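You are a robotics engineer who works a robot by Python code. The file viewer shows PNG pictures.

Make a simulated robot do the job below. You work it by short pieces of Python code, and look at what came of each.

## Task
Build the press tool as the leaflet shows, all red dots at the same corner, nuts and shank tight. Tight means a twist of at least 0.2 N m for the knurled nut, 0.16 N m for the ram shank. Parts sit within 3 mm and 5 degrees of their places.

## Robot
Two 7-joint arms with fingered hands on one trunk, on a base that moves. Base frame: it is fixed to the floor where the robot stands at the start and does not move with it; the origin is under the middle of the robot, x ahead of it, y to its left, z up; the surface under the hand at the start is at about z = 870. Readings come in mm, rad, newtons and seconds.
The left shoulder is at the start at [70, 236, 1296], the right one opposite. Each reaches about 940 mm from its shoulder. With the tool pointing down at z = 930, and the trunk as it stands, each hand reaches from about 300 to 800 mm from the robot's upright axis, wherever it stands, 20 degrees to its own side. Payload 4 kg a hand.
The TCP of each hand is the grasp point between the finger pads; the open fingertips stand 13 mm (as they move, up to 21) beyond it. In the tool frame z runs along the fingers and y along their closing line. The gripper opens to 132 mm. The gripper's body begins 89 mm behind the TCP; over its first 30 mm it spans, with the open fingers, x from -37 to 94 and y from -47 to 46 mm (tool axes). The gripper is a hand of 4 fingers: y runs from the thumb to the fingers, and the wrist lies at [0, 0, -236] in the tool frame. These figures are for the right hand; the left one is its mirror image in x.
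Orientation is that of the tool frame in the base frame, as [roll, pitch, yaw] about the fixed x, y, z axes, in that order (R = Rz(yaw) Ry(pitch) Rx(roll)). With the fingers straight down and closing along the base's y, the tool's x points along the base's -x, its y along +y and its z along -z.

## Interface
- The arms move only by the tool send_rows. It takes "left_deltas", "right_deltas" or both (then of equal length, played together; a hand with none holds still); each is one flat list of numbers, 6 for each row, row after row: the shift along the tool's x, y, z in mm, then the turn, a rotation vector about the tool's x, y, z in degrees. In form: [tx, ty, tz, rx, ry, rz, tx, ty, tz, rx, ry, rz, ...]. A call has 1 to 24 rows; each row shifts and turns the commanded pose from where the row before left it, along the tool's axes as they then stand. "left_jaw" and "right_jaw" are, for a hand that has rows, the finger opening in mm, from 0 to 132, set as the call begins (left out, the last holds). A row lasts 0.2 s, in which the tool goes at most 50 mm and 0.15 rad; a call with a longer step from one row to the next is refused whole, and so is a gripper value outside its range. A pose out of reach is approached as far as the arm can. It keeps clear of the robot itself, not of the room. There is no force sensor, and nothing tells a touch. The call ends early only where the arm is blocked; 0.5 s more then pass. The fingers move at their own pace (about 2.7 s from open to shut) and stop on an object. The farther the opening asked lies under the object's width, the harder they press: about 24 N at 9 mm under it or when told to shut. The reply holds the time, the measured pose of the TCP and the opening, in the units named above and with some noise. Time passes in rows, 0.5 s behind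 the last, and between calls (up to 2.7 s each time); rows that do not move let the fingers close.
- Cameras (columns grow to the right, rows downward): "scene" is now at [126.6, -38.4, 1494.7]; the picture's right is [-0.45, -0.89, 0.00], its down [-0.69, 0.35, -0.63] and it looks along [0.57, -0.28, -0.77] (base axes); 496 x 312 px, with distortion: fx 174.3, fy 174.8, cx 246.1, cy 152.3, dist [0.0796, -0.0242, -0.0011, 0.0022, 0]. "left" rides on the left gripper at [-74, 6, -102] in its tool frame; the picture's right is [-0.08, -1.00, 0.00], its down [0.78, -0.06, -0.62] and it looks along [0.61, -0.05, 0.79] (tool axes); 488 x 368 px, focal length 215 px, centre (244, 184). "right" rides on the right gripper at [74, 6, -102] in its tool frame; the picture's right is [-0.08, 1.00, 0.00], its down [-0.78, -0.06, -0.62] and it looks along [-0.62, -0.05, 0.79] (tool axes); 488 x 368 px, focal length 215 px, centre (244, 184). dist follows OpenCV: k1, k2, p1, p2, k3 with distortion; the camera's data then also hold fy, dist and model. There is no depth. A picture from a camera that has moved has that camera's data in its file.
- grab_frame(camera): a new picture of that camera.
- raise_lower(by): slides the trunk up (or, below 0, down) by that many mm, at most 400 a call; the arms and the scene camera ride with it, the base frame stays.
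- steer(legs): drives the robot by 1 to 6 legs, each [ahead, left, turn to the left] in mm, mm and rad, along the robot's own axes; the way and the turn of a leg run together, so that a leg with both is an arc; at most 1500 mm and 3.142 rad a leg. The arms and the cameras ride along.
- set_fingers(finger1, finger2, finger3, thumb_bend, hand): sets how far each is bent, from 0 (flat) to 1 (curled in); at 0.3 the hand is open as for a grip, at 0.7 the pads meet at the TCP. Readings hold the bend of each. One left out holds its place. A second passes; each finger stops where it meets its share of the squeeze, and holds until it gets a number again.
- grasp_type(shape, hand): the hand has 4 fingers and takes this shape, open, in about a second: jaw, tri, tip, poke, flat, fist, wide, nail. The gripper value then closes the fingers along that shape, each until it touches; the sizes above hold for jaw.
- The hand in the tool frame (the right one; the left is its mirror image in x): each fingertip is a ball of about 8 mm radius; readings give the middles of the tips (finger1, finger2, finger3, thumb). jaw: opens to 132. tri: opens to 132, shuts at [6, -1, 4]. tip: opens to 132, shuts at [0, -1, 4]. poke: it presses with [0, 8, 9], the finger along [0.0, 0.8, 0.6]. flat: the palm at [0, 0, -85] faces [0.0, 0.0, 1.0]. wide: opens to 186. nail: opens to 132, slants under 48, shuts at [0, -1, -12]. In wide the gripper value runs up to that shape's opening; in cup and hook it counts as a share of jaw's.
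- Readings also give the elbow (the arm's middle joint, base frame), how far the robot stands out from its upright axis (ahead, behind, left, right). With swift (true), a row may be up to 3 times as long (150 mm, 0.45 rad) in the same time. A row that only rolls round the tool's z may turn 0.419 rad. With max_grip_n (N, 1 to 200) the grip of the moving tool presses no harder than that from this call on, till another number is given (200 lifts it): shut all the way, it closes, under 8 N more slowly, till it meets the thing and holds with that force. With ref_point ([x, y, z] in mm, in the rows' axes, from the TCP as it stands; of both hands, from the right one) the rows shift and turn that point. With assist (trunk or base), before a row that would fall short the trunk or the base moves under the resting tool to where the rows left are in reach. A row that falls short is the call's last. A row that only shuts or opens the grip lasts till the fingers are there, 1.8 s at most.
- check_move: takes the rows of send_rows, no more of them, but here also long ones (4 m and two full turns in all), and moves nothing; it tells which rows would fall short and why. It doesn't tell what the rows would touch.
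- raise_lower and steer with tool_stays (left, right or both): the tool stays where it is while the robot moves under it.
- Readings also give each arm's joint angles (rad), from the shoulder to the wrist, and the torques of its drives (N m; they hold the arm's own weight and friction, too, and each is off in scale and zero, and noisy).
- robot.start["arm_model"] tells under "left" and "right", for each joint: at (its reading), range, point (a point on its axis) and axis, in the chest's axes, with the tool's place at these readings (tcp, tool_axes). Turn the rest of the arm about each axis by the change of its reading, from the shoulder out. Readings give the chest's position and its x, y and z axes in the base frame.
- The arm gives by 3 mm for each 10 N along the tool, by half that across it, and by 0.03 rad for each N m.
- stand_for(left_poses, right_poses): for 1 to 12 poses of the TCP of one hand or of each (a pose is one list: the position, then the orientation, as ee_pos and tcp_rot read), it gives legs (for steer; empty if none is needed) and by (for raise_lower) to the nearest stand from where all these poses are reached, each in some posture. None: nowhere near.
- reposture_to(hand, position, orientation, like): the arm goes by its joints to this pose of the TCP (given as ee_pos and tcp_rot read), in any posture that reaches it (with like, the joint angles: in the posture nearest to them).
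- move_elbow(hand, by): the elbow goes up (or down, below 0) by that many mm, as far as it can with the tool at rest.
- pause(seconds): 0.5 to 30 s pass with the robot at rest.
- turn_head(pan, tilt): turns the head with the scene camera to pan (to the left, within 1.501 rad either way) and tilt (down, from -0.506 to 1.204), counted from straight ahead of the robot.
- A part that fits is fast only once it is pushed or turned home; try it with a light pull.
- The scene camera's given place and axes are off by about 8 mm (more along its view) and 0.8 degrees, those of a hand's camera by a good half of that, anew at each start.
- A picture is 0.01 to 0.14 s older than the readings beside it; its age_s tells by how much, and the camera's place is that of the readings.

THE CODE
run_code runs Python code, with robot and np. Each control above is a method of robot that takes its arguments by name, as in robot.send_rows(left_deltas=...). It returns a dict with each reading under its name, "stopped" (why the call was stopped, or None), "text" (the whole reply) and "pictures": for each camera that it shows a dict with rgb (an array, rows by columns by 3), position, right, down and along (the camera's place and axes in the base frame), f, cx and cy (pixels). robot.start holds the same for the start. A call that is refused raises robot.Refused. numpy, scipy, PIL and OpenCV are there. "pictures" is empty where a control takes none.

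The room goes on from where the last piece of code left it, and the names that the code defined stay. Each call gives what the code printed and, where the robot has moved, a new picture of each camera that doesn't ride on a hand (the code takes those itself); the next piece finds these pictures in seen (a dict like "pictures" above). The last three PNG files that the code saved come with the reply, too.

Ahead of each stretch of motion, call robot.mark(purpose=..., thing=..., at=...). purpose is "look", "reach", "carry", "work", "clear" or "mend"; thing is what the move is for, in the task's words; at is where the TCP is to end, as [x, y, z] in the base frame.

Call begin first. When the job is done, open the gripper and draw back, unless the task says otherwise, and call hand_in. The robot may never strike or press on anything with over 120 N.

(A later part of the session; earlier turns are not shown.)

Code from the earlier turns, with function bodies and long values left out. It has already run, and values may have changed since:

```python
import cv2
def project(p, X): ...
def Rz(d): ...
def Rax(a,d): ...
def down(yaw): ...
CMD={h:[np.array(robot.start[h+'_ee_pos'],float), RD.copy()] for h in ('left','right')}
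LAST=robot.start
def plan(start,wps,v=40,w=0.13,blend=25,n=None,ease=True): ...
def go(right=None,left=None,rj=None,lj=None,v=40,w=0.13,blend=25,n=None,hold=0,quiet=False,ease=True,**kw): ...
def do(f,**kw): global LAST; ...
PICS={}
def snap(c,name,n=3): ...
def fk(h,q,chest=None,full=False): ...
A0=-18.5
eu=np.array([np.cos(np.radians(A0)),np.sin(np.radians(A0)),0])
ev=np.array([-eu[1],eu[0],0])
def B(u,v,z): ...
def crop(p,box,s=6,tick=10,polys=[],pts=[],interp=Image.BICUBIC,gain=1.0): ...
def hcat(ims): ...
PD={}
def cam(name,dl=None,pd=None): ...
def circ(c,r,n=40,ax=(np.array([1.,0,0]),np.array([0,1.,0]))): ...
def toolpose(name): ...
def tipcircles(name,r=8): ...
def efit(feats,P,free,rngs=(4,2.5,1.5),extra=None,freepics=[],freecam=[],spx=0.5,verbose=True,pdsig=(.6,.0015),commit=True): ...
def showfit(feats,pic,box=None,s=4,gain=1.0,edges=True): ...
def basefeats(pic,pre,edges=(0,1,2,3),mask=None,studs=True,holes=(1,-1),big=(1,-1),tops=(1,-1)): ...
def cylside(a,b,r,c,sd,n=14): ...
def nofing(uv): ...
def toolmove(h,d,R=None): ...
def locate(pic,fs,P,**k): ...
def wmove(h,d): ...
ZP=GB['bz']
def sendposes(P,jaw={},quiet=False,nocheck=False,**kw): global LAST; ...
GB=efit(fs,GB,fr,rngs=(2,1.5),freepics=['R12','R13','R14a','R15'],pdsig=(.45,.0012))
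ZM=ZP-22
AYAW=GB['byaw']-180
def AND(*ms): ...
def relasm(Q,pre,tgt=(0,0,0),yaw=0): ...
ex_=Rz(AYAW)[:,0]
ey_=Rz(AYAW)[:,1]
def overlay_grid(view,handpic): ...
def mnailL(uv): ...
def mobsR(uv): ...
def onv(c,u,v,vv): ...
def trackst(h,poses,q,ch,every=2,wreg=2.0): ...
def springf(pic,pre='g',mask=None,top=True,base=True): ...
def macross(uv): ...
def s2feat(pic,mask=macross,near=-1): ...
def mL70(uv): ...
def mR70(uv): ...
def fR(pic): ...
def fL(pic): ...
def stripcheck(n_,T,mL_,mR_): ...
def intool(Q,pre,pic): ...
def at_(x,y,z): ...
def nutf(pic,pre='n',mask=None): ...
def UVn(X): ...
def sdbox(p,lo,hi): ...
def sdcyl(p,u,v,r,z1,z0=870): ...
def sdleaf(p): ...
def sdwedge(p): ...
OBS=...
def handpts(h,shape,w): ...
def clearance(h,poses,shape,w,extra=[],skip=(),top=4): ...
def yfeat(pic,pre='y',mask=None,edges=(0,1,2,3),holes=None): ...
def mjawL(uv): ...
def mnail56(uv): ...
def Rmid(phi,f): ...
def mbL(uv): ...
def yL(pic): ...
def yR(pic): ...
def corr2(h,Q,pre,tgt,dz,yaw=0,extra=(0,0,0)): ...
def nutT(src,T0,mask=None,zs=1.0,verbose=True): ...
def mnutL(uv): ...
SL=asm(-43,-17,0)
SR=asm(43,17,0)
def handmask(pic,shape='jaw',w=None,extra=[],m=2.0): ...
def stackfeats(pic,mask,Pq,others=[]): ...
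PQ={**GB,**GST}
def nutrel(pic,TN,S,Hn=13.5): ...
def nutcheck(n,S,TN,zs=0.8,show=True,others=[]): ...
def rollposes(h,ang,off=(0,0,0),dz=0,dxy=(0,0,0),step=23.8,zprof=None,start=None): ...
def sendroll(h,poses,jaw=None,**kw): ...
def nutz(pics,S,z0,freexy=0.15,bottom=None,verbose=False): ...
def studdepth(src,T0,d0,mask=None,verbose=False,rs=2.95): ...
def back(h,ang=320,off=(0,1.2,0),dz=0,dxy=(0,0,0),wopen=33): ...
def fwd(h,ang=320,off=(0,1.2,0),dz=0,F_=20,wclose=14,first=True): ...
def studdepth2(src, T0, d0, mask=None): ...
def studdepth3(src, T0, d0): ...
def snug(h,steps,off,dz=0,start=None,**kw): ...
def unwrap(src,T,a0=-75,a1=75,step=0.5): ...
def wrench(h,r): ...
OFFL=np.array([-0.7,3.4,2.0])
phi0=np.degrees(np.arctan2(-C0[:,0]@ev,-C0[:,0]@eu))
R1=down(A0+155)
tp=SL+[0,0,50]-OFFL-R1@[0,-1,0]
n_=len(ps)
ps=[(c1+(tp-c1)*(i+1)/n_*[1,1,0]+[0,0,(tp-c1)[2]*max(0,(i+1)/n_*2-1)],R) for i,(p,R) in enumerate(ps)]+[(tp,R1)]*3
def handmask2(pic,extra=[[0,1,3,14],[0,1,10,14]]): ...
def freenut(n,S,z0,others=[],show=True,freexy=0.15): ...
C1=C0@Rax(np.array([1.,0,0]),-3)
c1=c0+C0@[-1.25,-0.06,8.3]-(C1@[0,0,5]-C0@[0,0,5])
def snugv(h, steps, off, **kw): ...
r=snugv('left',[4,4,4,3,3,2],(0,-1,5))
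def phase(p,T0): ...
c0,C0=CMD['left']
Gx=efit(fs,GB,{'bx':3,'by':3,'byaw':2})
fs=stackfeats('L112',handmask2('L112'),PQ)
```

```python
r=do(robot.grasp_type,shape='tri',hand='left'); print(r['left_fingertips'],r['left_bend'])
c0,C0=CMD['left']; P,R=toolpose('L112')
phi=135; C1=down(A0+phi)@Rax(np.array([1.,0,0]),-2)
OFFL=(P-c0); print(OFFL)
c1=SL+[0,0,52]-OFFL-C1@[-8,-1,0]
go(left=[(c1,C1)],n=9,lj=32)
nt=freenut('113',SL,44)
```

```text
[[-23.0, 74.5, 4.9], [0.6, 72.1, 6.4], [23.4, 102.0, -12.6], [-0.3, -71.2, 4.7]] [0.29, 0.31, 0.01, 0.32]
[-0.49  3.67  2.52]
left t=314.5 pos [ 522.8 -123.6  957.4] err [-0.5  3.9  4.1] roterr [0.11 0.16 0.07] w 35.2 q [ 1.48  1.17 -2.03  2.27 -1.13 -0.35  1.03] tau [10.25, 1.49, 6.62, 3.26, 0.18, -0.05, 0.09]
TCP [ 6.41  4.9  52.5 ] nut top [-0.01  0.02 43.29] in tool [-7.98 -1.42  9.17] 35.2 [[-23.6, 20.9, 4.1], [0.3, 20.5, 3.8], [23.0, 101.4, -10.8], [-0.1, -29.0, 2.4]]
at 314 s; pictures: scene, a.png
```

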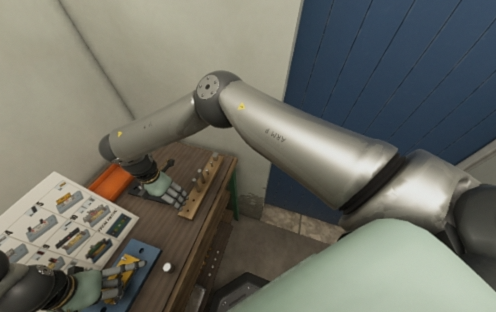

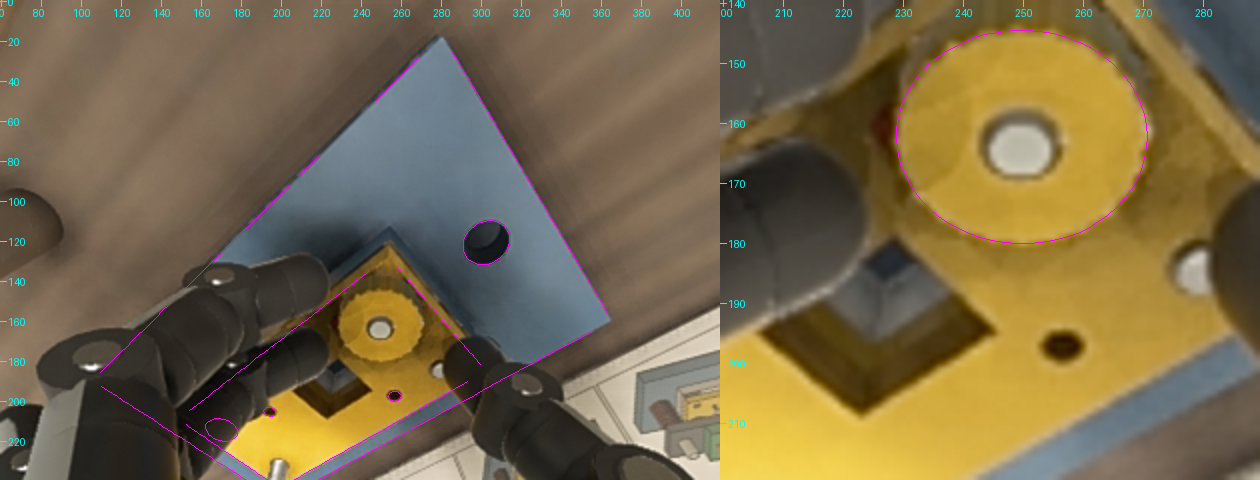

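```python
robot.mark(purpose='work',thing='knurled nut',at=[float(x) for x in SL+[0,0,44]])
c0,C0=CMD['left']; c1=c0+C0@[1.0,-2.9,0]; c1[2]=c0[2]-8.2
go(left=[(c1,C0)],n=3,quiet=True)
sendposes({'left':[(c1,C0)]},{'left':0},max_grip_n=200)
snap('left','L114'); print(LAST['left_fingertips'])
phase('L114',{'nx':-9,'ny':1.5,'nz':0.7})
crop(PICS['L114'],(180,110,310,220),7,gain=1.3,polys=tipcircles('L114')).save('b.png')
```

```text
left t=317.4 pos [ 526.3 -126.1  949.9] err [-0.1  1.   4.8] roterr [0.01 0.11 0.07] w 5.1 q [ 1.46  1.17 -2.03  2.25 -1.11 -0.36  1.  ] tau [7.53, 1.74, 4.22, 2.95, -1.25, 0.61, 0.06]
[[-22.6, 11.4, 5.5], [0.2, 13.6, 5.3], [23.2, 102.4, -13.5], [-1.1, -12.0, 3.4]]
L114 x -10.1 y 1.4 dp -1.43 phase -1.3 amp 805
at 318 s; pictures: scene, b.png
```

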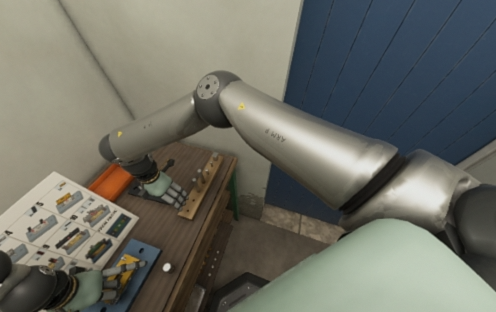

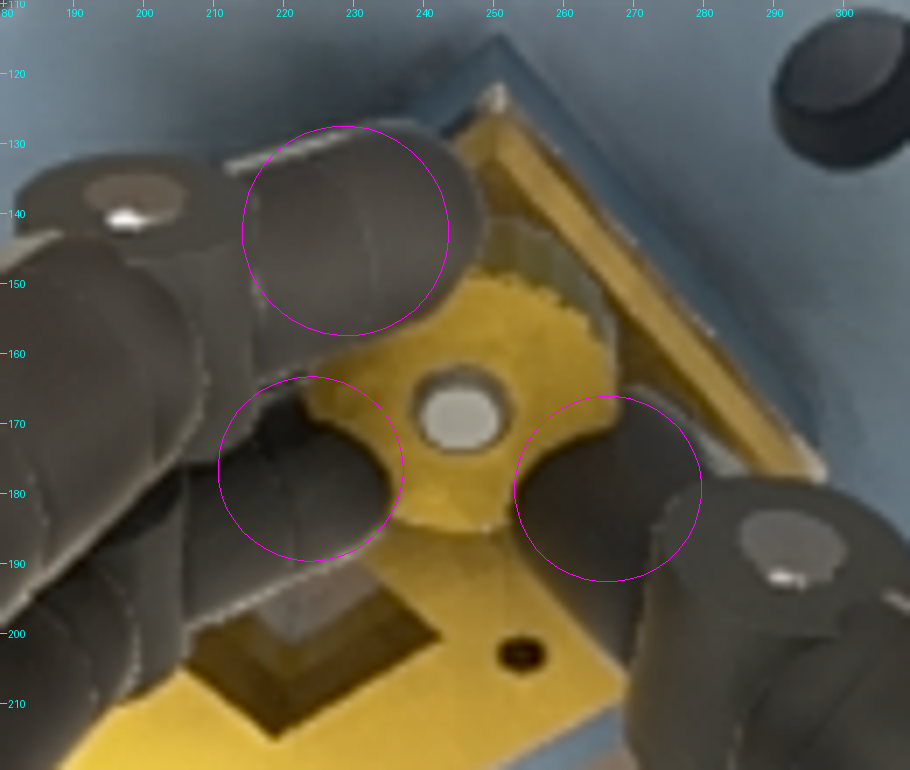

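```python
TZ={'left':np.array([0.12,0.0,0.063]),'right':np.array([0.0,0.0,0.0])}
def twist(h,off,r=None):
    # twist (N m, clockwise from above) that the hand puts on an axis through off, from the three wrist drives
    r=LAST if r is None else r
    q=np.array(r[h+'_joint angles']); P,Q_,pts,axs=fk(h,q,(np.array(r['chest position']),np.array(r['chest axes']).T),True)
    M=np.linalg.solve(axs[4:],np.array(r[h+'_joint torques'][4:])-TZ[h]); Mt=Q_.T@M
    L=(236+off[2])/1000; Fx=Mt[1]/L; Fy=-Mt[0]/L
    return Mt[2]-(off[0]*Fy-off[1]*Fx)/1000,Fx,Fy
OFFT=(-10,1.4,5)
print('start',np.round(twist('left',OFFT),2))
for k in range(4):
    r=snugv('left',[1.5,1.5],OFFT,quiet=True); print(k,'twist,Fx,Fy',np.round(twist('left',OFFT),2),r['left_joint torques'][4:],r['left_fingertips'][:2],r['left_fingertips'][3])
    if twist('left',OFFT)[0]>0.42 or abs(twist('left',OFFT)[1])>14: break
snap('left','L115'); phase('L115',{'nx':-10,'ny':1.5,'nz':0.7})
crop(PICS['L115'],(180,110,310,220),7,gain=1.3,polys=tipcircles('L115')).save('b.png')
```

```text
start [-0.04 -5.41 -3.74]
0 twist,Fx,Fy [ 0.13 -0.33  5.64] [1.08, 0.86, -0.01] [[-22.6, 3.5, 3.4], [0.0, 11.6, 4.1]] [0.0, -5.8, 2.0]
1 twist,Fx,Fy [ 0.23 -2.24  6.23] [0.82, 1.37, -0.11] [[-22.6, 3.5, 3.4], [0.0, 11.6, 4.1]] [-0.2, -7.1, 2.3]
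2 twist,Fx,Fy [ 0.38 -0.26  6.64] [1.09, 1.11, -0.25] [[-22.8, 2.9, 3.8], [0.0, 11.6, 4.1]] [-0.2, -7.1, 2.3]
3 twist,Fx,Fy [ 0.35 -1.32  5.36] [0.67, 1.13, -0.24] [[-22.8, 2.9, 3.8], [0.0, 11.6, 4.1]] [-0.2, -7.1, 2.3]
L115 x -8.0 y 2.8 dp 0.75 phase -0.2 amp 320
at 320 s; pictures: scene, b.png
```

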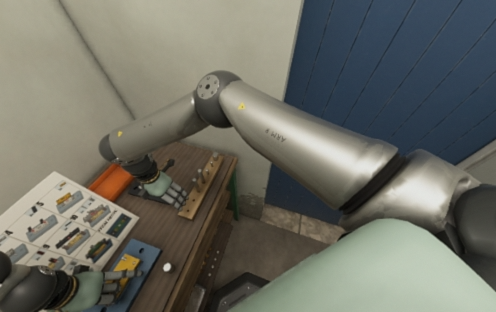

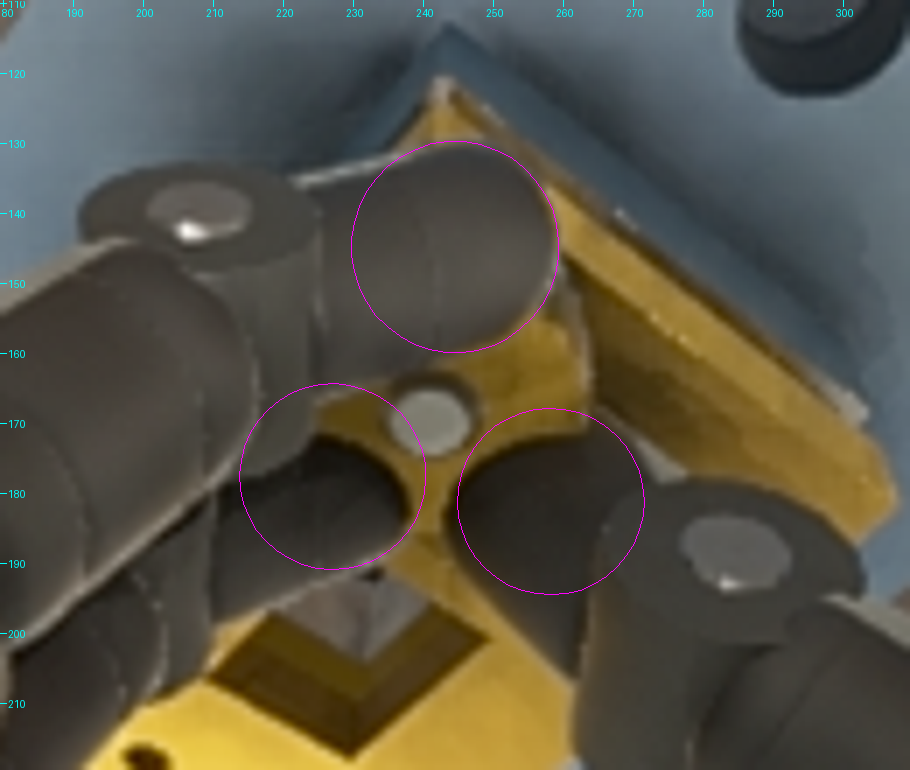

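```python
r=snugv('left',[1.5,1.5],OFFT,quiet=True); print('twist,Fx,Fy',np.round(twist('left',OFFT),2),r['left_joint torques'],r['left_ee_pos'],CMD['left'][0])
robot.mark(purpose='clear',thing='knurled nut',at=[float(x) for x in SL+[0,0,62]])
c0,C0=CMD['left']
sendposes({'left':[(c0,C0),(c0+[0,0,8],C0),(c0+[0,0,20],C0)]},{'left':36})
snap('left','L116')
fs=stackfeats('L116',handmask2('L116',extra=[[-9,1,22,14],[-9,1,30,14]]),PQ); locate('L116',fs,PQ,rngs=(4,2.5,1.5))
P,R=toolpose('L116'); nt=R.T@(SL+[0,0,43.8]-P); phase('L116',{'nx':nt[0],'ny':nt[1],'nz':nt[2]}); phase('L113',{'nx':-8,'ny':-1.4,'nz':9})
for p in ('L109','L112','L113','L116'): R=toolpose(p)[1]; print(p,'phi',np.degrees(np.arctan2(-R[:,0]@ev,-R[:,0]@eu)))
showfit(fs,'L116',box=(60,0,420,260),s=3,edges=False).save('a.png')
```

```text
twist,Fx,Fy [ 0.45 -1.36  6.56] [10.15, -0.72, 6.33, 5.94, 0.77, 1.38, -0.32] [525.6, -124.3, 947.8] [ 524.03 -128.39  945.07]
left t=322.9 pos [ 524.3 -125.3  967.4] err [0.3 3.1 2.3] roterr [-0.23 -0.01  0.  ] w 36.7 q [ 1.49  1.18 -2.    2.29 -1.17 -0.33  0.78] tau [10.53, 0.21, 6.86, 2.8, 0.11, 0.1, 0.12]

  L116 [-1.39 -0.49  0.42] [-0.01 -0.18 -0.06]
  med|r| {'L116': 0.17}
L116 x -10.1 y 1.2 dp -1.38 phase 3.1 amp 1623
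L113 x -8.0 y -1.4 dp -1.25 phase -6.7 amp 1393
L109 phi 155.07285831529094
L112 phi 135.1654744519754
L113 phi 135.07726234593727
L116 phi 119.90103562904228
at 323 s; pictures: scene, a.png
```

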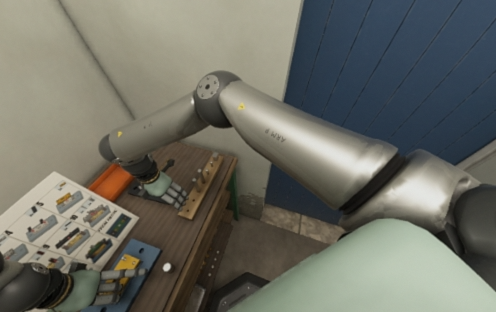

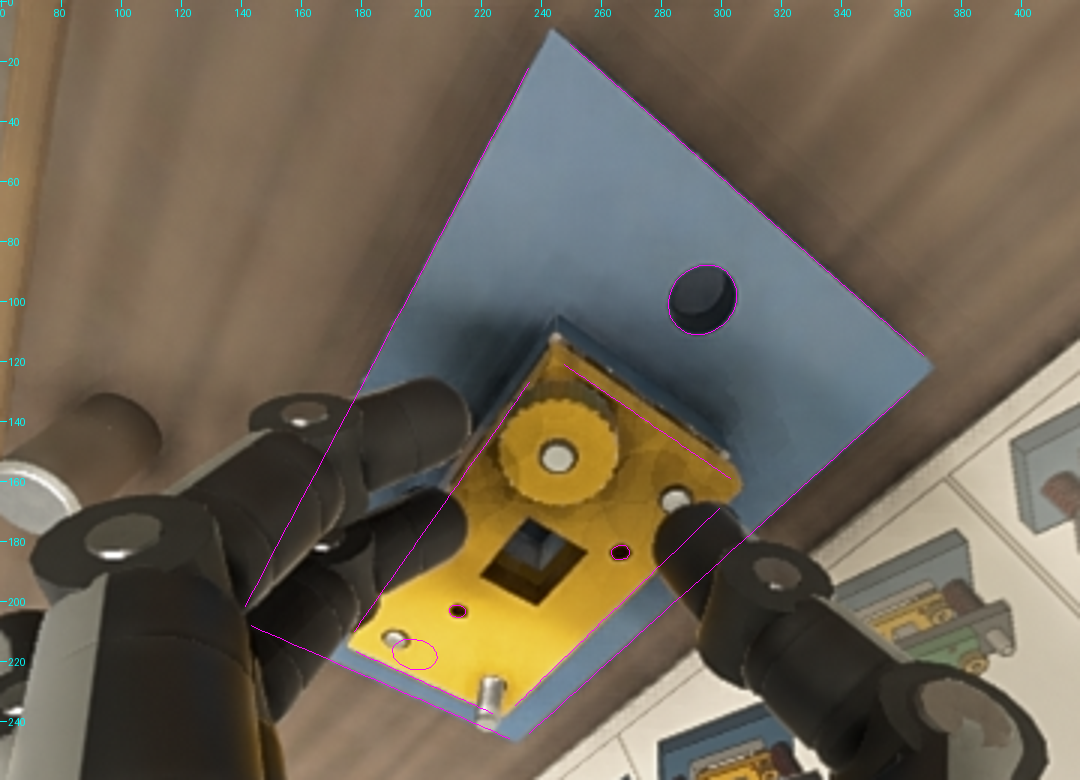

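```python
n4=B(913.3,165.1,ZM)
OBS.pop('nut3',None); OBS['nutL']=lambda p:sdcyl(p,530,55,12.8,948)
robot.mark(purpose='reach',thing='second knurled nut',at=[float(x) for x in n4+[0,0,14]])
do(robot.grasp_type,shape='jaw',hand='left')
c0,C0=CMD['left']; Rn=down(A0+200); OFFL=np.array([-1.2,2.2,1.2])
wp=[(B(548,110,985),down(A0+122)),(B(575,250,990),down(A0+135)),(B(665,385,990),down(A0+155)),(B(870,365,985),down(A0+185)),(n4+ev*25+[0,0,62]-OFFL,Rn),(n4+[0,0,38]-OFFL,Rn)]
P2=plan(CMD['left'],wp,47,0.13,60); print(len(P2)); clearance('left',P2[5:]+[(n4+[0,0,14],Rn)],'jaw',36,skip=('nut4',)); clearance('left',P2[:6],'jaw',120,top=2)
ch=(np.array(LAST['chest position']),np.array(LAST['chest axes']).T)
q2=trackst('left',P2+[(n4+[0,0,14],Rn)],np.array(LAST['left_joint angles']),ch,every=4)
```

```text
19
   clr backwall 18 at row 12 part [42, 0, -113]
   clr leaf 32 at row 9 part [-78, 6, -108]
   clr spring1 32 at row 5 part [0, -27, 4]
   clr wedge 34 at row 14 part [-78, 6, -108]
   clr nutL 25 at row 1 part [23, 68, 5]
   clr studL 31 at row 1 part [23, 68, 5]
0 [541.  64. 971.] err 0.0 [ 1.51  1.23 -2.01  2.31 -1.18 -0.33  0.77] m 0.21 elbow [ 639.  314. 1386.] clr 212
4 [574. 230. 989.] err 0.0 [ 1.52  1.87 -1.98  2.35 -1.23 -0.3   0.4 ] m 0.17 elbow [ 502.  485. 1400.] clr 183
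8 [676. 373. 990.] err 0.0 [ 1.53  2.03 -1.9   1.88 -1.22 -0.09  0.19] m 0.25 elbow [ 452.  512. 1404.] clr 125
12 [851. 358. 983.] err 0.0 [ 1.53  1.53 -1.96  1.13 -1.18  0.17  0.46] m 0.28 elbow [ 588.  406. 1396.] clr 69
16 [912. 200. 943.] err 0.0 [ 1.37  1.06 -1.92  0.76 -1.13  0.3   0.9 ] m 0.34 elbow [ 651.  262. 1360.] clr 71
19 [913. 165. 896.] err 0.0 [ 1.26  0.89 -1.94  0.56 -1.04  0.39  0.95] m 0.42 elbow [ 650.  209. 1324.] clr 56
at 324 s; pictures: scene
```

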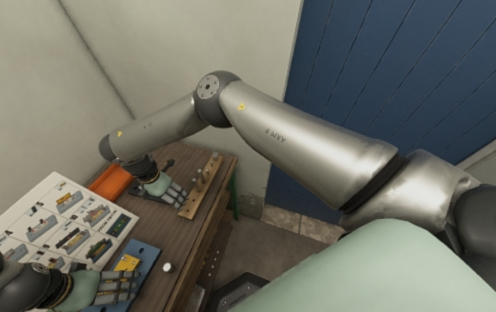

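```python
sendposes({'left':P2},{'left':36})
def centre_nut(n,pos,h='left',tz=14.3,show=True):
    snap(h,'L'+n); pic='L'+n
    p0=pos+[0,0,13.8]; N={'nx':p0[0],'ny':p0[1],'nz':p0[2],'nR':12.55,'nr':4.15}
    fs=nutf(pic); N=efit(fs,N,{'nx':4,'ny':4,'nz':(p0[2],0.4)},rngs=(6,4,2,1.5))
    P,R=toolpose(pic); o=np.array([N['nx'],N['ny'],N['nz']]); print('nut in tool',R.T@(o-P),'tool z',P[2]-ZM)
    if show: showfit(fs,pic,box=(150,90,340,230),s=5).save('a.png')
    d=o-P; d[2]=-(P[2]-ZM-tz); return d,np.median(np.abs(np.concatenate([f.r[f.ok] for f in fs]))),sum(f.ok.sum() for f in fs)
d,mr,ne=centre_nut('117',n4); print(d,mr,ne)
if mr<0.3 and ne>70:
    c0,C0=CMD['left']; go(left=[(c0+d*[1,1,0.55],C0),(c0+d,C0)],v=9,blend=5,lj=33)
    snap('left','L118'); TN,fs=nutT('L118',{'nx':0,'ny':0,'nz':0.5,'na':0,'nb':0},zs=0.8); P,R=toolpose('L118'); print('tool z',P[2]-ZM)
    crop(PICS['L118'],(170,110,330,230),6,gain=1.4,polys=tipcircles('L118')+[f.uv for f in fs]).save('b.png')
```

```text
left t=328.2 pos [ 919.6 -131.   921.5] err [-0.1  4.4  2.9] roterr [0.09 0.   0.1 ] w 36.0 q [ 1.31  0.96 -1.9   0.66 -1.1   0.32  0.94] tau [15.82, 4.7, 4.24, -2.57, 0.14, 0.03, 0.05]
nx=918.29(0.20) ny=-133.37(0.06) nz=895.69(0.31)
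  med|r| {'L117': 0.16}
nut in tool [-1.36  1.11 24.17] tool z 38.115153708665616
[ -1.32  -1.12 -23.82] 0.16147506124978933 90
left t=329.9 pos [ 917.6 -132.7  897.8] err [-0.8  3.8  3.1] roterr [ 0.09  0.   -0.01] w 35.2 q [ 1.25  0.91 -1.9   0.58 -1.06  0.35  0.94] tau [16.85, 5.25, 4.2, -2.99, 0.05, -0.06, 0.13]
nx=0.29(0.36) ny=0.01(0.07) nz=0.48(0.47) na=-0.16(0.75) nb=0.21(0.68)
  med|r| {'tL118': 0.19}
tool z 14.348741623803335
at 330 s; pictures: scene, a.png, b.png
```

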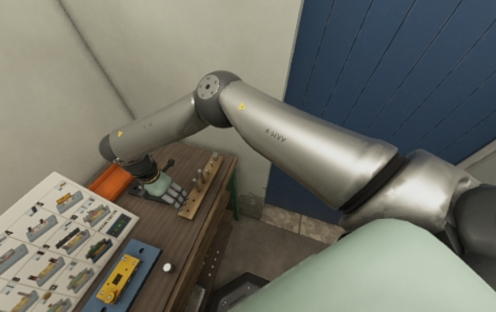

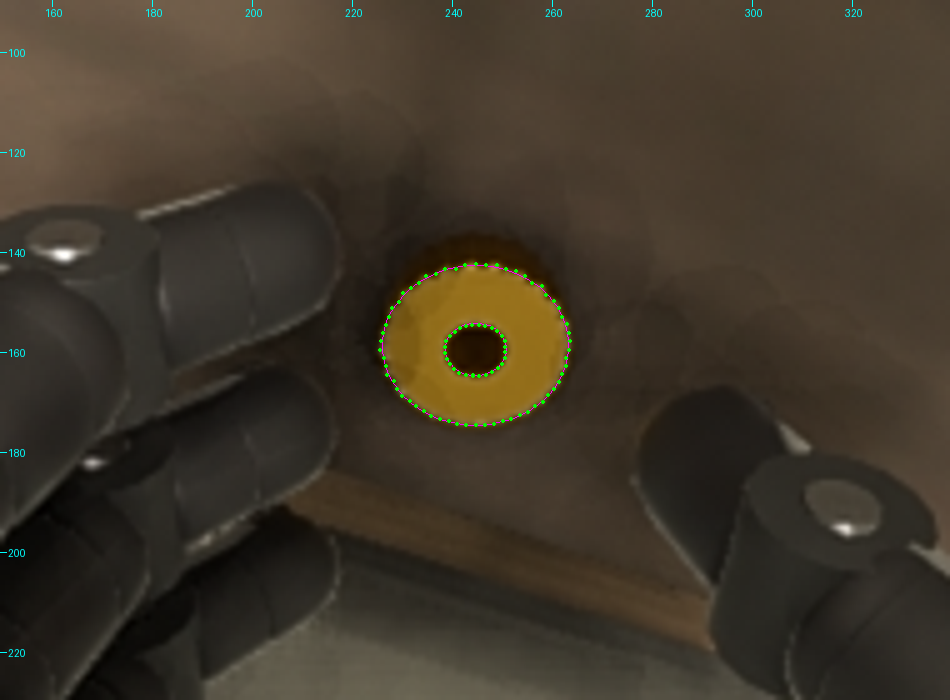

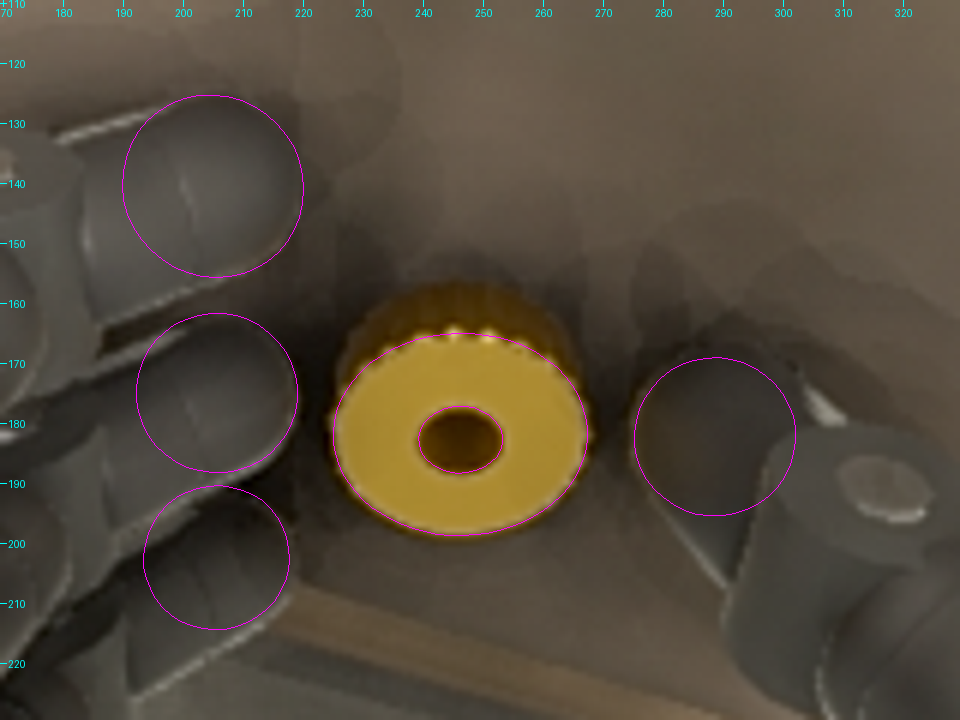

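```python
sendposes({'left':[toolmove('left',(0.2,0,0.3))]*2},{'left':16},max_grip_n=10,quiet=True)
robot.mark(purpose='carry',thing='second knurled nut',at=[float(x) for x in SR+[0,0,49]])
sendposes({'left':[wmove('left',(0,0,z)) for z in (6,16,28)]})
snap('left','L119'); print(LAST['left_fingertips'],LAST['left_gripper_width'])
TN,fs=nutT('L119',{**TN,'ny':1.2,'nz':0.8},mask=mnutL,zs=0.7)
assert 15<LAST['left_gripper_width']<21 and LAST['left_fingertips'][1][1]>17.3
OBS.pop('nut4',None)
c0,C0=CMD['left']; OFFL=np.array([-0.7,3.3,1.8])
Rn=down(A0+226); tp=SR+[0,0,64]-Rn@[TN['nx'],TN['ny'],TN['nz']]
wp=[(c0+[0,0,35]+ev*20,C0),(B(880,350,985),down(A0+192)),(B(790,395,992),down(A0+190)),(B(650,385,990),down(A0+195)),(B(565,200,990),down(A0+212)),(tp-OFFL+ev*40+[0,0,14],Rn),(tp-OFFL,Rn)]
P2=plan(CMD['left'],wp,47,0.13,55); print(len(P2)); clearance('left',P2,'jaw',20)
q2=trackst('left',P2,np.array(LAST['left_joint angles']),ch,every=30)
if 2.6<q2[6]<2.9:
    sendposes({'left':P2}); snap('left','L120'); print(LAST.get("left joints allow a turn about the tool's z of"))
    fs=stackfeats('L120',handmask2('L120'),PQ); locate('L120',fs,PQ,rngs=(4,2.5,1.5))
    TN,fn=nutT('L120',{**TN,'na':0,'nb':0},mask=mnutL,zs=0.4); print(nutrel('L120',TN,SR,14))
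    showfit(fs,'L120',box=(40,0,440,260),s=3).save('a.png')
```

```text
left t=332.7 pos [ 917.1 -132.9  924.9] err [-1.5  3.6  2.5] roterr [ 0.09  0.   -0.01] w 16.4 q [ 1.32  0.97 -1.88  0.68 -1.12  0.29  0.94] tau [16.53, 4.56, 4.75, -3.01, 0.08, 0.05, -0.01]
[[-22.9, 13.5, 4.9], [0.3, 17.9, 5.0], [23.4, 12.8, 5.4], [-0.8, -20.5, 4.4]] 16.4
nx=0.50(0.44) ny=-0.68(0.08) nz=1.36(0.58) na=-1.57(0.87) nb=-0.72(0.72)
  med|r| {'tL119': 0.19}
21
   clr studR 10 at row 20 part [0, -19, 4]
   clr backwall 19 at row 0 part [42, 0, -113]
   clr stack 20 at row 20 part [0, -19, 4]
   clr nutL 25 at row 17 part [0, -19, 4]
0 [914. 172. 940.] err 0.0 [ 1.35  0.99 -1.88  0.7  -1.15  0.29  0.92] m 0.32 elbow [ 654.  239. 1353.] clr 74
20 [566. -35. 967.] err 0.0 [ 1.48  0.93 -1.9   2.06 -1.23 -0.24  2.7 ] m 0.23 elbow [ 659.  213. 1377.] clr 190
left t=338.0 pos [ 524.4 -208.4  969.5] err [-1.3  4.3  2.2] roterr [-0.08  0.35  0.17] w 17.6 q [ 1.51  0.94 -1.95  2.08 -1.21 -0.23  2.7 ] tau [13.62, 0.52, 7.84, 1.77, 0.19, -0.07, 0.08]
[5.76, -0.349]

  L120 [ 0.78  0.96 -1.46] [-0.23 -0.54  0.23]
  med|r| {'L120': 0.17}
nx=1.07(0.29) ny=0.17(0.08) nz=1.51(0.38) na=1.06(0.86) nb=-2.02(0.62)
  med|r| {'tL120': 0.23}
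(array([-0.88,  0.98, 50.21]), array([0.07, 0.12]), array([ 0.8 , -2.05]))
at 338 s; pictures: scene, a.png
```

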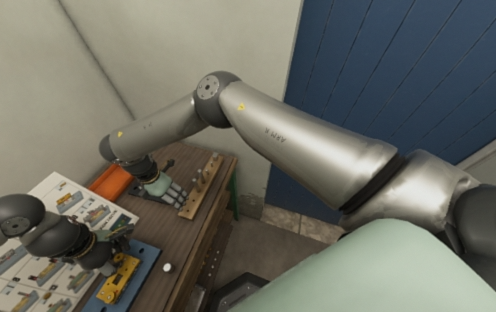

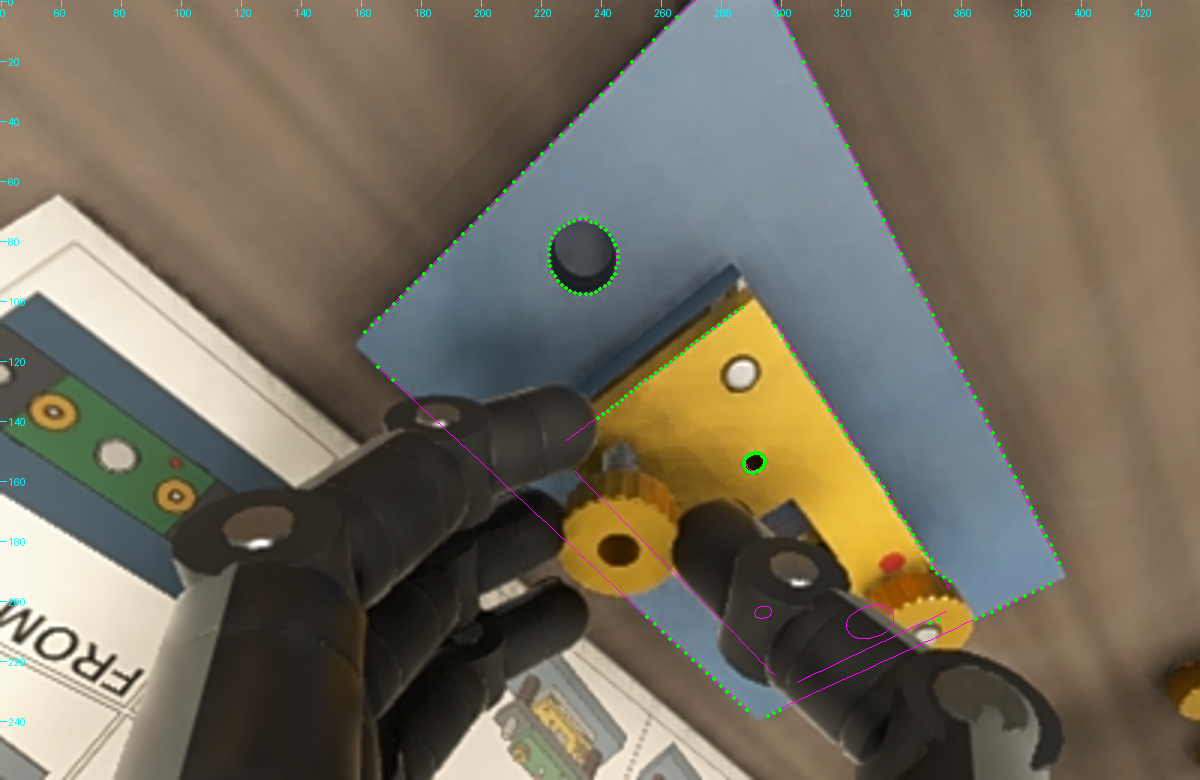

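```python
def cylhull(pic,S,r,z0,z1):
    pts=np.vstack([circ(S+[0,0,z],r,24) for z in (z0,z1)]); c=cam(pic); pts=pts[((pts-c['position'])@c['along'])>5]
    return cv2.convexHull(project(c,pts).astype(np.float32))
pics=['L120','L116','L112','L89']; fs=[]
for p in pics:
    PD[p]=np.zeros(6)
for p in pics[:3]:
    oth=[cylhull(p,SL,13,30,46),cylhull(p,SR,4.5,30,46)]
    f_=stackfeats(p,handmask2(p),PQ,oth); locate(p,f_,PQ,rngs=(4,2.5,1.5),verbose=False); fs+=f_
Qn=efit(fs,PQ,{'yx':1,'yy':1,'yc':1},freepics=pics[:3],pdsig=(1.2,.002)); print(relasm(Qn,'y',(0,0,30)))
PQ=Qn; print(nutrel('L120',TN,SR,14))
st=[project(cam('L120'),circ(SR+[0,0,30],4,24))]+[project(cam('L120'),cylside(SR+[0,0,30],SR+[0,0,45],3.9,cam('L120')['position'],sd)) for sd in (1,-1)]
crop(PICS['L120'],(220,135,275,205),12,gain=1.3,polys=st).save('a.png')
```

```text
yx=522.72(0.10) yy=-162.21(0.11) yc=0.20(0.18)
  L120 [ 1.97  0.52 -1.33] [-0.07 -0.13  0.15]
  L116 [-0.95 -0.57  0.6 ] [-0.   -0.01  0.03]
  L112 [-0.54 -0.95  0.65] [-0.01  0.09  0.11]
  med|r| {'L112': 0.15, 'L116': 0.11, 'L120': 0.13}
(array([-0.24, -0.01, -0.04]), array([ 0.24, -0.14,  0.2 ]))
(array([-0.83,  1.44, 49.99]), array([ 0.04, -0.32]), array([ 0.77, -2.48]))
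at 338 s; pictures: a.png
```

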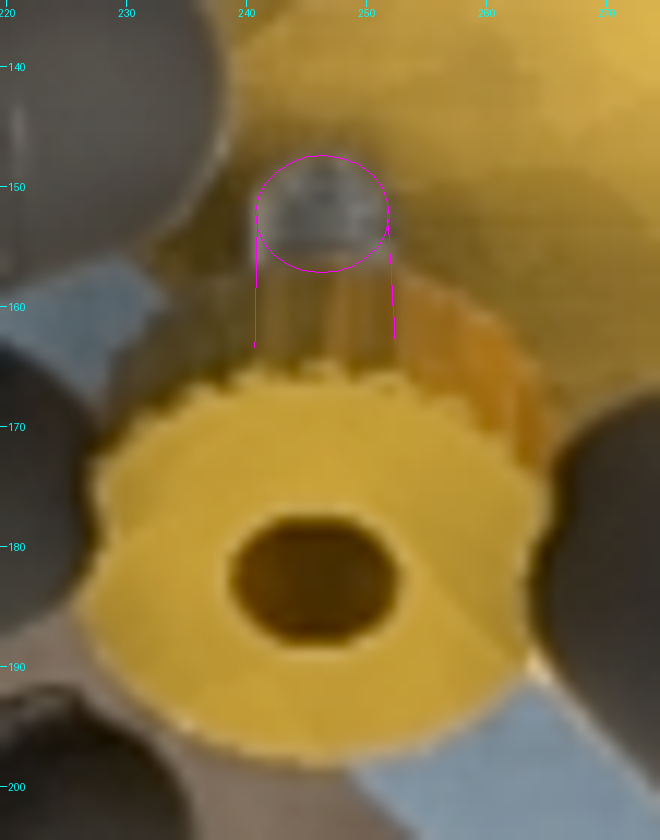

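```python
c0,C0=CMD['left']; c1=c0+ex_*0.45-ey_*0.85
sendposes({'left':[(c1-[0,0,z],C0) for z in (2,4.5,7,9.5)]})
def nutcheck(n,S,TN,zs=0.5,show=True,oth=lambda p:[]):
    snap('left','L'+n); pic='L'+n
    fs=stackfeats(pic,handmask2(pic),PQ,oth(pic)); locate(pic,fs,PQ,rngs=(4,2.5,1.5),verbose=False)
    TN,fn=nutT(pic,{**TN,'na':0,'nb':0},mask=mnutL,zs=zs,verbose=False)
    P,R=toolpose(pic); print('TCP',Rz(AYAW).T@(P-S),'in hand %.1f %.1f %.1f tilt %.1f %.1f'%tuple(TN[k] for k in('nx','ny','nz','na','nb')),'nut bottom',nutrel(pic,TN,S,14)[0],LAST['left_gripper_width'],'pos err',(P-CMD['left'][0]).round(1))
    if show: hcat([showfit(fs,pic,box=(60,0,420,240),s=2,edges=False),crop(PICS[pic],(200,140,290,220),6,gain=1.3,polys=[f.uv for f in fn])]).save('a.png')
    return TN
othR=lambda p:[cylhull(p,SL,13,30,46)]
TN=nutcheck('121',SR,{**TN,'nz':0.8,'nx':0.5},oth=othR)
```

```text
left t=339.4 pos [ 521.8 -210.7  961.8] err [-3.   2.2  4. ] roterr [-0.03  0.25  0.17] w 17.3 q [ 1.49  0.93 -1.95  2.07 -1.19 -0.25  2.69] tau [14.14, 1.06, 7.44, 1.96, 0.08, -0.05, 0.15]
TCP [ 0.98 -0.75 56.8 ] in hand 0.6 0.1 1.0 tilt 1.6 -2.5 nut bottom [ 0.61 -0.29 41.78] 17.3 pos err [-0.6  3.6  2.7]
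at 339 s; pictures: scene, a.png
```

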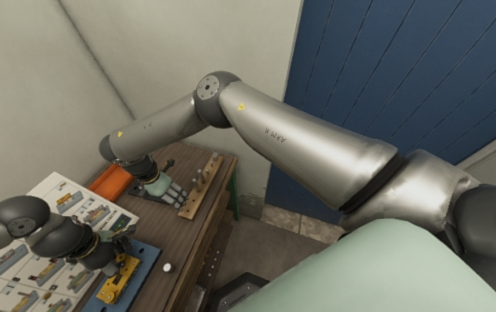

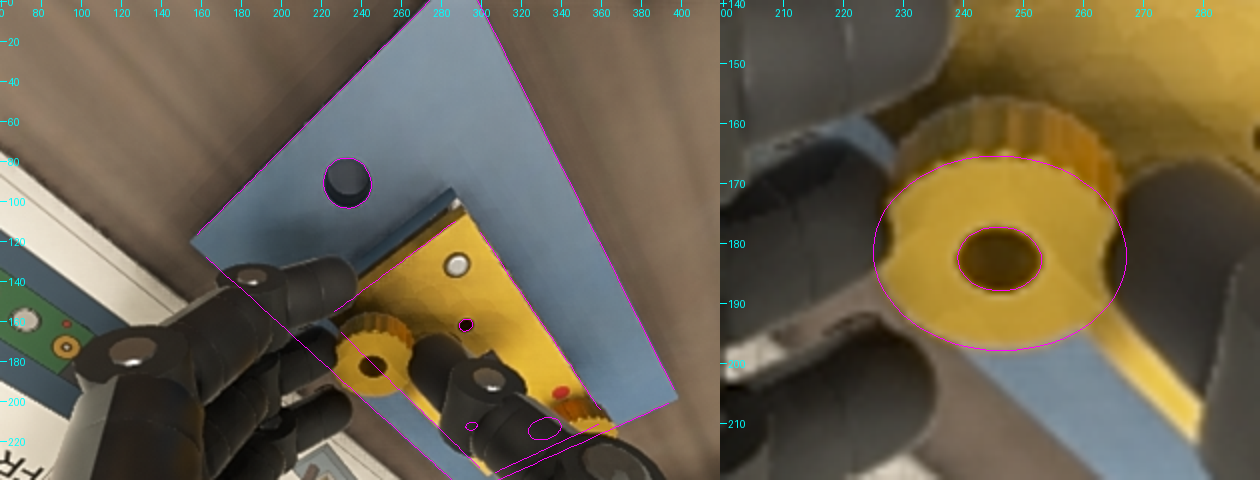

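```python
robot.mark(purpose='work',thing='second knurled nut',at=[float(x) for x in SR+[0,0,45]])
c0,C0=CMD['left']; c1=c0-ex_*0.5+ey_*0.2
OFFN=(0.3,0.5,0)
pre=[(c1-[0,0,z],C0) for z in (3,6,8.3)]
sendroll('left',pre+rollposes('left',320,off=OFFN,dz=1.1,start=pre[-1]))
TN=nutcheck('122',SR,TN,oth=othR); T,fs=studdepth('L122',{'nx':0.3,'ny':0.5,'nz':0.5},2.5,mnutL); print('dp',T['dp'])
```

```text
left t=343.6 pos [ 524.6 -210.   952.4] err [-0.4  2.9  4. ] roterr [ 0.    0.16 -0.01] w 16.4 q [ 1.64  0.86 -2.2   2.06 -1.03 -0.22 -2.86] tau [14.32, -0.17, 6.21, 0.69, 0.27, -0.24, 0.04]
TCP [ 0.62 -0.19 47.45] in hand 1.4 -0.0 0.9 tilt -0.9 0.7 nut bottom [-0.71 -0.13 32.59] 16.4 pos err [-0.3  3.7  2.8]
dp 2.315351493976548
at 344 s; pictures: scene, a.png
```

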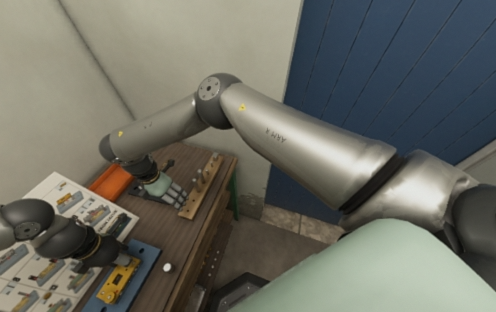

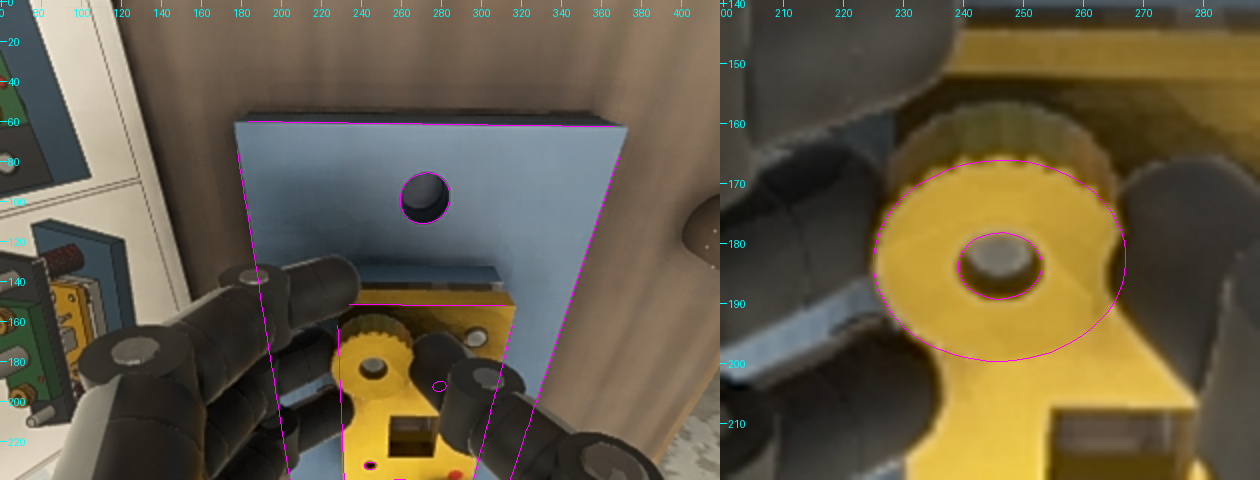

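```python
dp=T['dp']; ims=[]
for k,n in enumerate(('123','124','125')):
    back('left',off=OFFN,dz=0.4 if k<2 else 0,dxy=-ex_*0.3 if k==0 else (0,0,0))
    fwd('left',off=OFFN,dz=0.0,F_=10,wclose=16)
    TN=nutcheck(n,SR,TN,show=False,oth=othR); T,fs=studdepth3('L'+n,{'nx':0.3,'ny':0.8,'nz':TN['nz']-0.6},dp-1.1); dp=T['dp']; print('dp',dp,'twist',np.round(twist('left',(0,0,5)),2))
    ims.append(crop(PICS['L'+n],(210,145,280,215),6,gain=1.3,polys=[f.uv for f in fs]))
hcat(ims).save('a.png')
```

```text
left t=352.5 pos [ 523.4 -208.8  951. ] err [-1.7  3.8  3. ] roterr [0.1  0.24 0.11] w 18.1 q [ 1.66  0.86 -2.2   2.07 -1.04 -0.21 -2.86] tau [15.11, -0.91, 8.03, 1.55, 0.25, -0.18, 0.08]
TCP [ 0.36 -0.4  46.69] in hand 0.7 0.3 0.7 tilt -1.1 0.5 nut bottom [-0.34 -0.17 31.97] 18.1 pos err [-0.5  3.8  2.4]
dp 1.0089455459079384 twist [-0.02 -0.72  0.57]
left t=362.2 pos [ 523.1 -209.9  950. ] err [-2.   2.7  2.4] roterr [0.11 0.12 0.11] w 17.5 q [ 1.66  0.86 -2.2   2.07 -1.04 -0.21 -2.86] tau [16.03, 0.16, 8.11, 0.8, 0.35, -0.4, 0.03]
TCP [ 0.24 -0.95 46.7 ] in hand -0.2 0.8 0.7 tilt 0.3 0.1 nut bottom [ 0.49 -0.23 32.04] 17.5 pos err [-1.   4.1  2.8]
dp 0.1958420952343565 twist [ 0.03 -1.43  1.31]
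left t=371.3 pos [ 524.4 -208.5  952.1] err [-0.7  4.1  4.5] roterr [-0.    0.29 -0.24] w 17.2 q [ 1.66  0.86 -2.2   2.07 -1.04 -0.21 -2.86] tau [16.35, -1.0, 7.68, 0.22, 0.51, -0.3, 0.06]
TCP [ 0.3  -0.88 47.65] in hand -1.2 0.7 0.9 tilt 1.6 -1.2 nut bottom [ 1.54 -0.26 32.8 ] 17.2 pos err [-0.9  4.   3.8]
dp -0.299073985045174 twist [ 0.   -1.94  0.74]
at 371 s; pictures: scene, a.png
```

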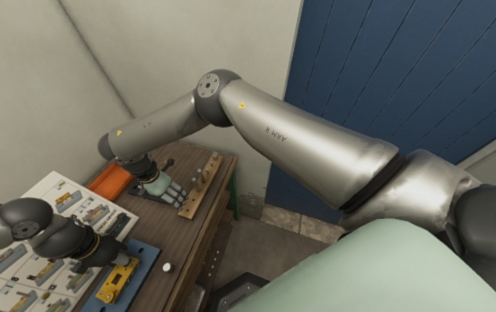

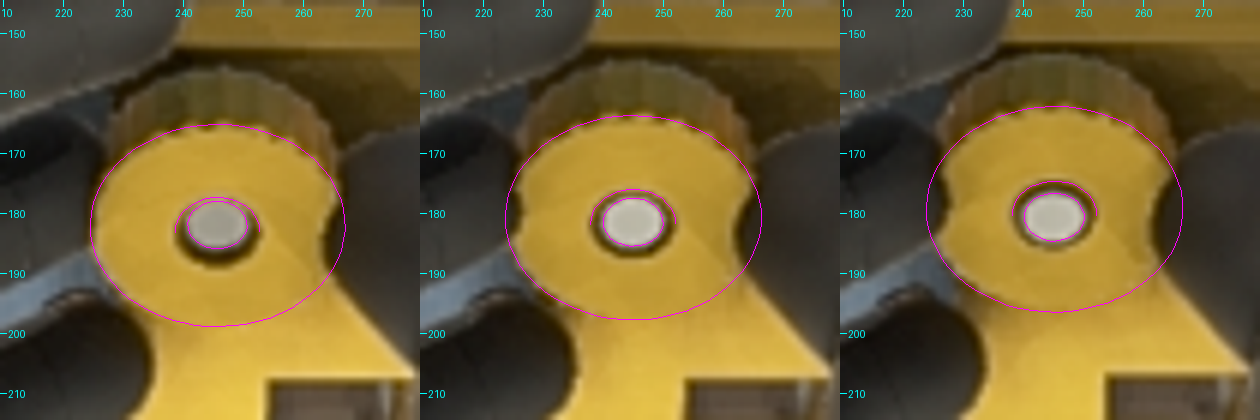

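```python
c0,C0=CMD['left']; P,R=toolpose('L125'); OFFL=np.array([-0.6,3.6,2.3])
ps=rollposes('left',-312,off=OFFN,dz=-0.8)
# blend over to the three-point place in the last rows
C1=ps[-1][1]; tgt=SR+[0,0,47.3]-OFFL-C1@[-9,1.5,0]; dlt=tgt-ps[-1][0]
ps=ps+[(ps[-1][0]+dlt*0.6,C1),(tgt,C1),(tgt-[0,0,2.8],C1)]
sendroll('left',[tuple(CMD['left'])]+ps,jaw=33)
nt=freenut('126',SR,44.5,others=[cylhull('L125',SL,1,30,31)])
T,fs=studdepth3('L126',{'nx':nt[0],'ny':nt[1],'nz':nt[2]},-0.6); print('dp',T['dp']); phase('L126',{'nx':nt[0],'ny':nt[1],'nz':nt[2]})
```

```text
left t=376.4 pos [ 532.5 -204.5  951.3] err [-1.2  3.3  5.3] roterr [0.06 0.27 0.04] w 31.6 q [ 1.32  0.97 -1.76  2.04 -1.27 -0.3   2.48] tau [13.84, 1.7, 7.25, 2.32, 0.09, -0.06, 0.12]
TCP [-6.1   6.12 46.82] nut top [-0.11 -0.04 44.11] in tool [-8.55  0.9   2.71] 31.6 [[-23.2, 24.0, 4.5], [-0.3, 23.8, 5.6], [23.3, 23.5, 4.7], [0.5, -25.7, 3.8]]
dp -0.5416831559216142
L126 x -8.5 y 0.9 dp -0.55 phase -1.4 amp 1003
at 376 s; pictures: scene, a.png
```

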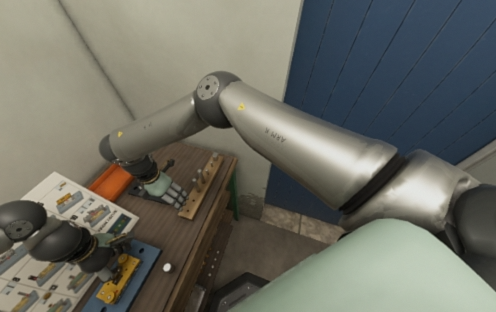

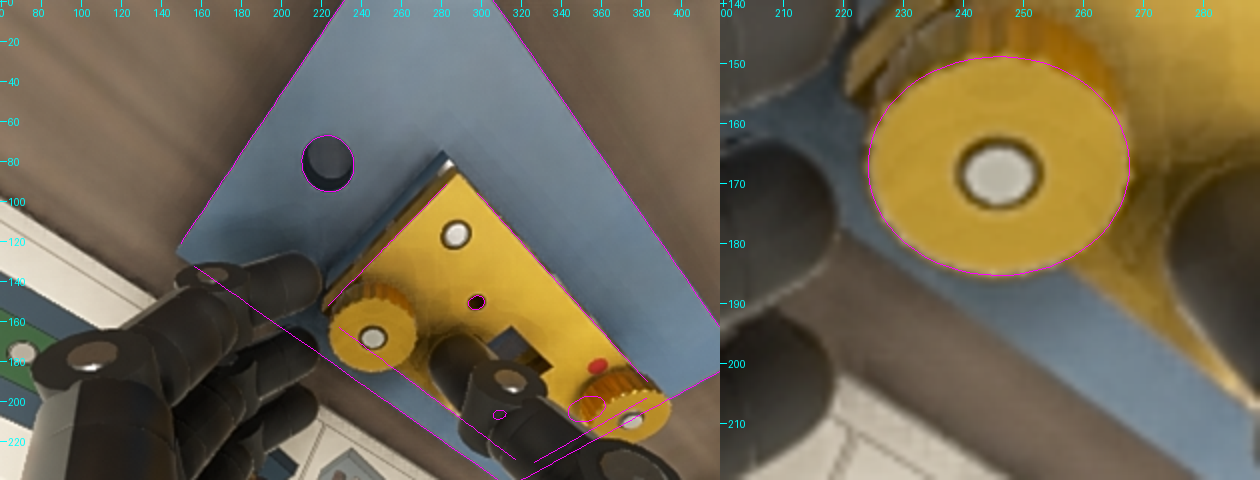

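```python
c0,C0=CMD['left']; c1=c0+C0@[0.4,-0.5,1.0]
OFFT=(-9,1.5,5)
sendposes({'left':[(c1,C0)]*2},{'left':0},max_grip_n=8,quiet=True)
print(LAST['left_fingertips'])
sendposes({'left':rollposes('left',235,off=OFFT,dz=0.5,step=20)},swift=True)
print(LAST['left_fingertips'],'twist',np.round(twist('left',OFFT),2))
snap('left','L127'); fs=stackfeats('L127',handmask2('L127',extra=[[-9,1,3,15],[-9,1,10,15]]),PQ,othR('L127')); locate('L127',fs,PQ,rngs=(4,2.5,1.5))
P,R=toolpose('L127'); nt=R.T@(SR+[0,0,43.8]-P); print('TCP z',P[2]-ZP,'nut in tool',nt)
c=cam('L127'); pl=[project(c,circ(SR+[0,0,45.2],2.95,24)),project(c,circ(SR+[0,0,43.9],4.15,24)),project(c,circ(SR+[0,0,43.9],12.55,48))]
crop(PICS['L127'],(180,110,310,220),7,gain=1.3,polys=tipcircles('L127')+pl).save('b.png')
```

```text
[[-23.6, 14.8, 6.2], [0.1, 20.0, 4.8], [22.6, 5.6, 5.1], [0.3, -16.8, 4.7]]
left t=381.2 pos [ 517.  -205.   950.2] err [-0.8  2.6  5.7] roterr [-0.02  0.23 -0.17] w 11.2 q [ 1.56  0.89 -2.08  2.08 -1.11 -0.25 -1.52] tau [13.69, 1.18, 6.55, 2.89, -0.81, 0.27, 0.05]
[[-22.8, 11.3, 5.1], [-0.3, 17.9, 4.9], [23.0, 2.7, 4.0], [0.0, -14.1, 2.9]] twist [0.05 0.92 4.02]

  L127 [ 0.46  1.08 -0.76] [-0.02  0.02  0.01]
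  med|r| {'L127': 0.12}
TCP z 45.83175380451496 nut in tool [-9.12  1.44  1.97]
at 381 s; pictures: scene, b.png
```

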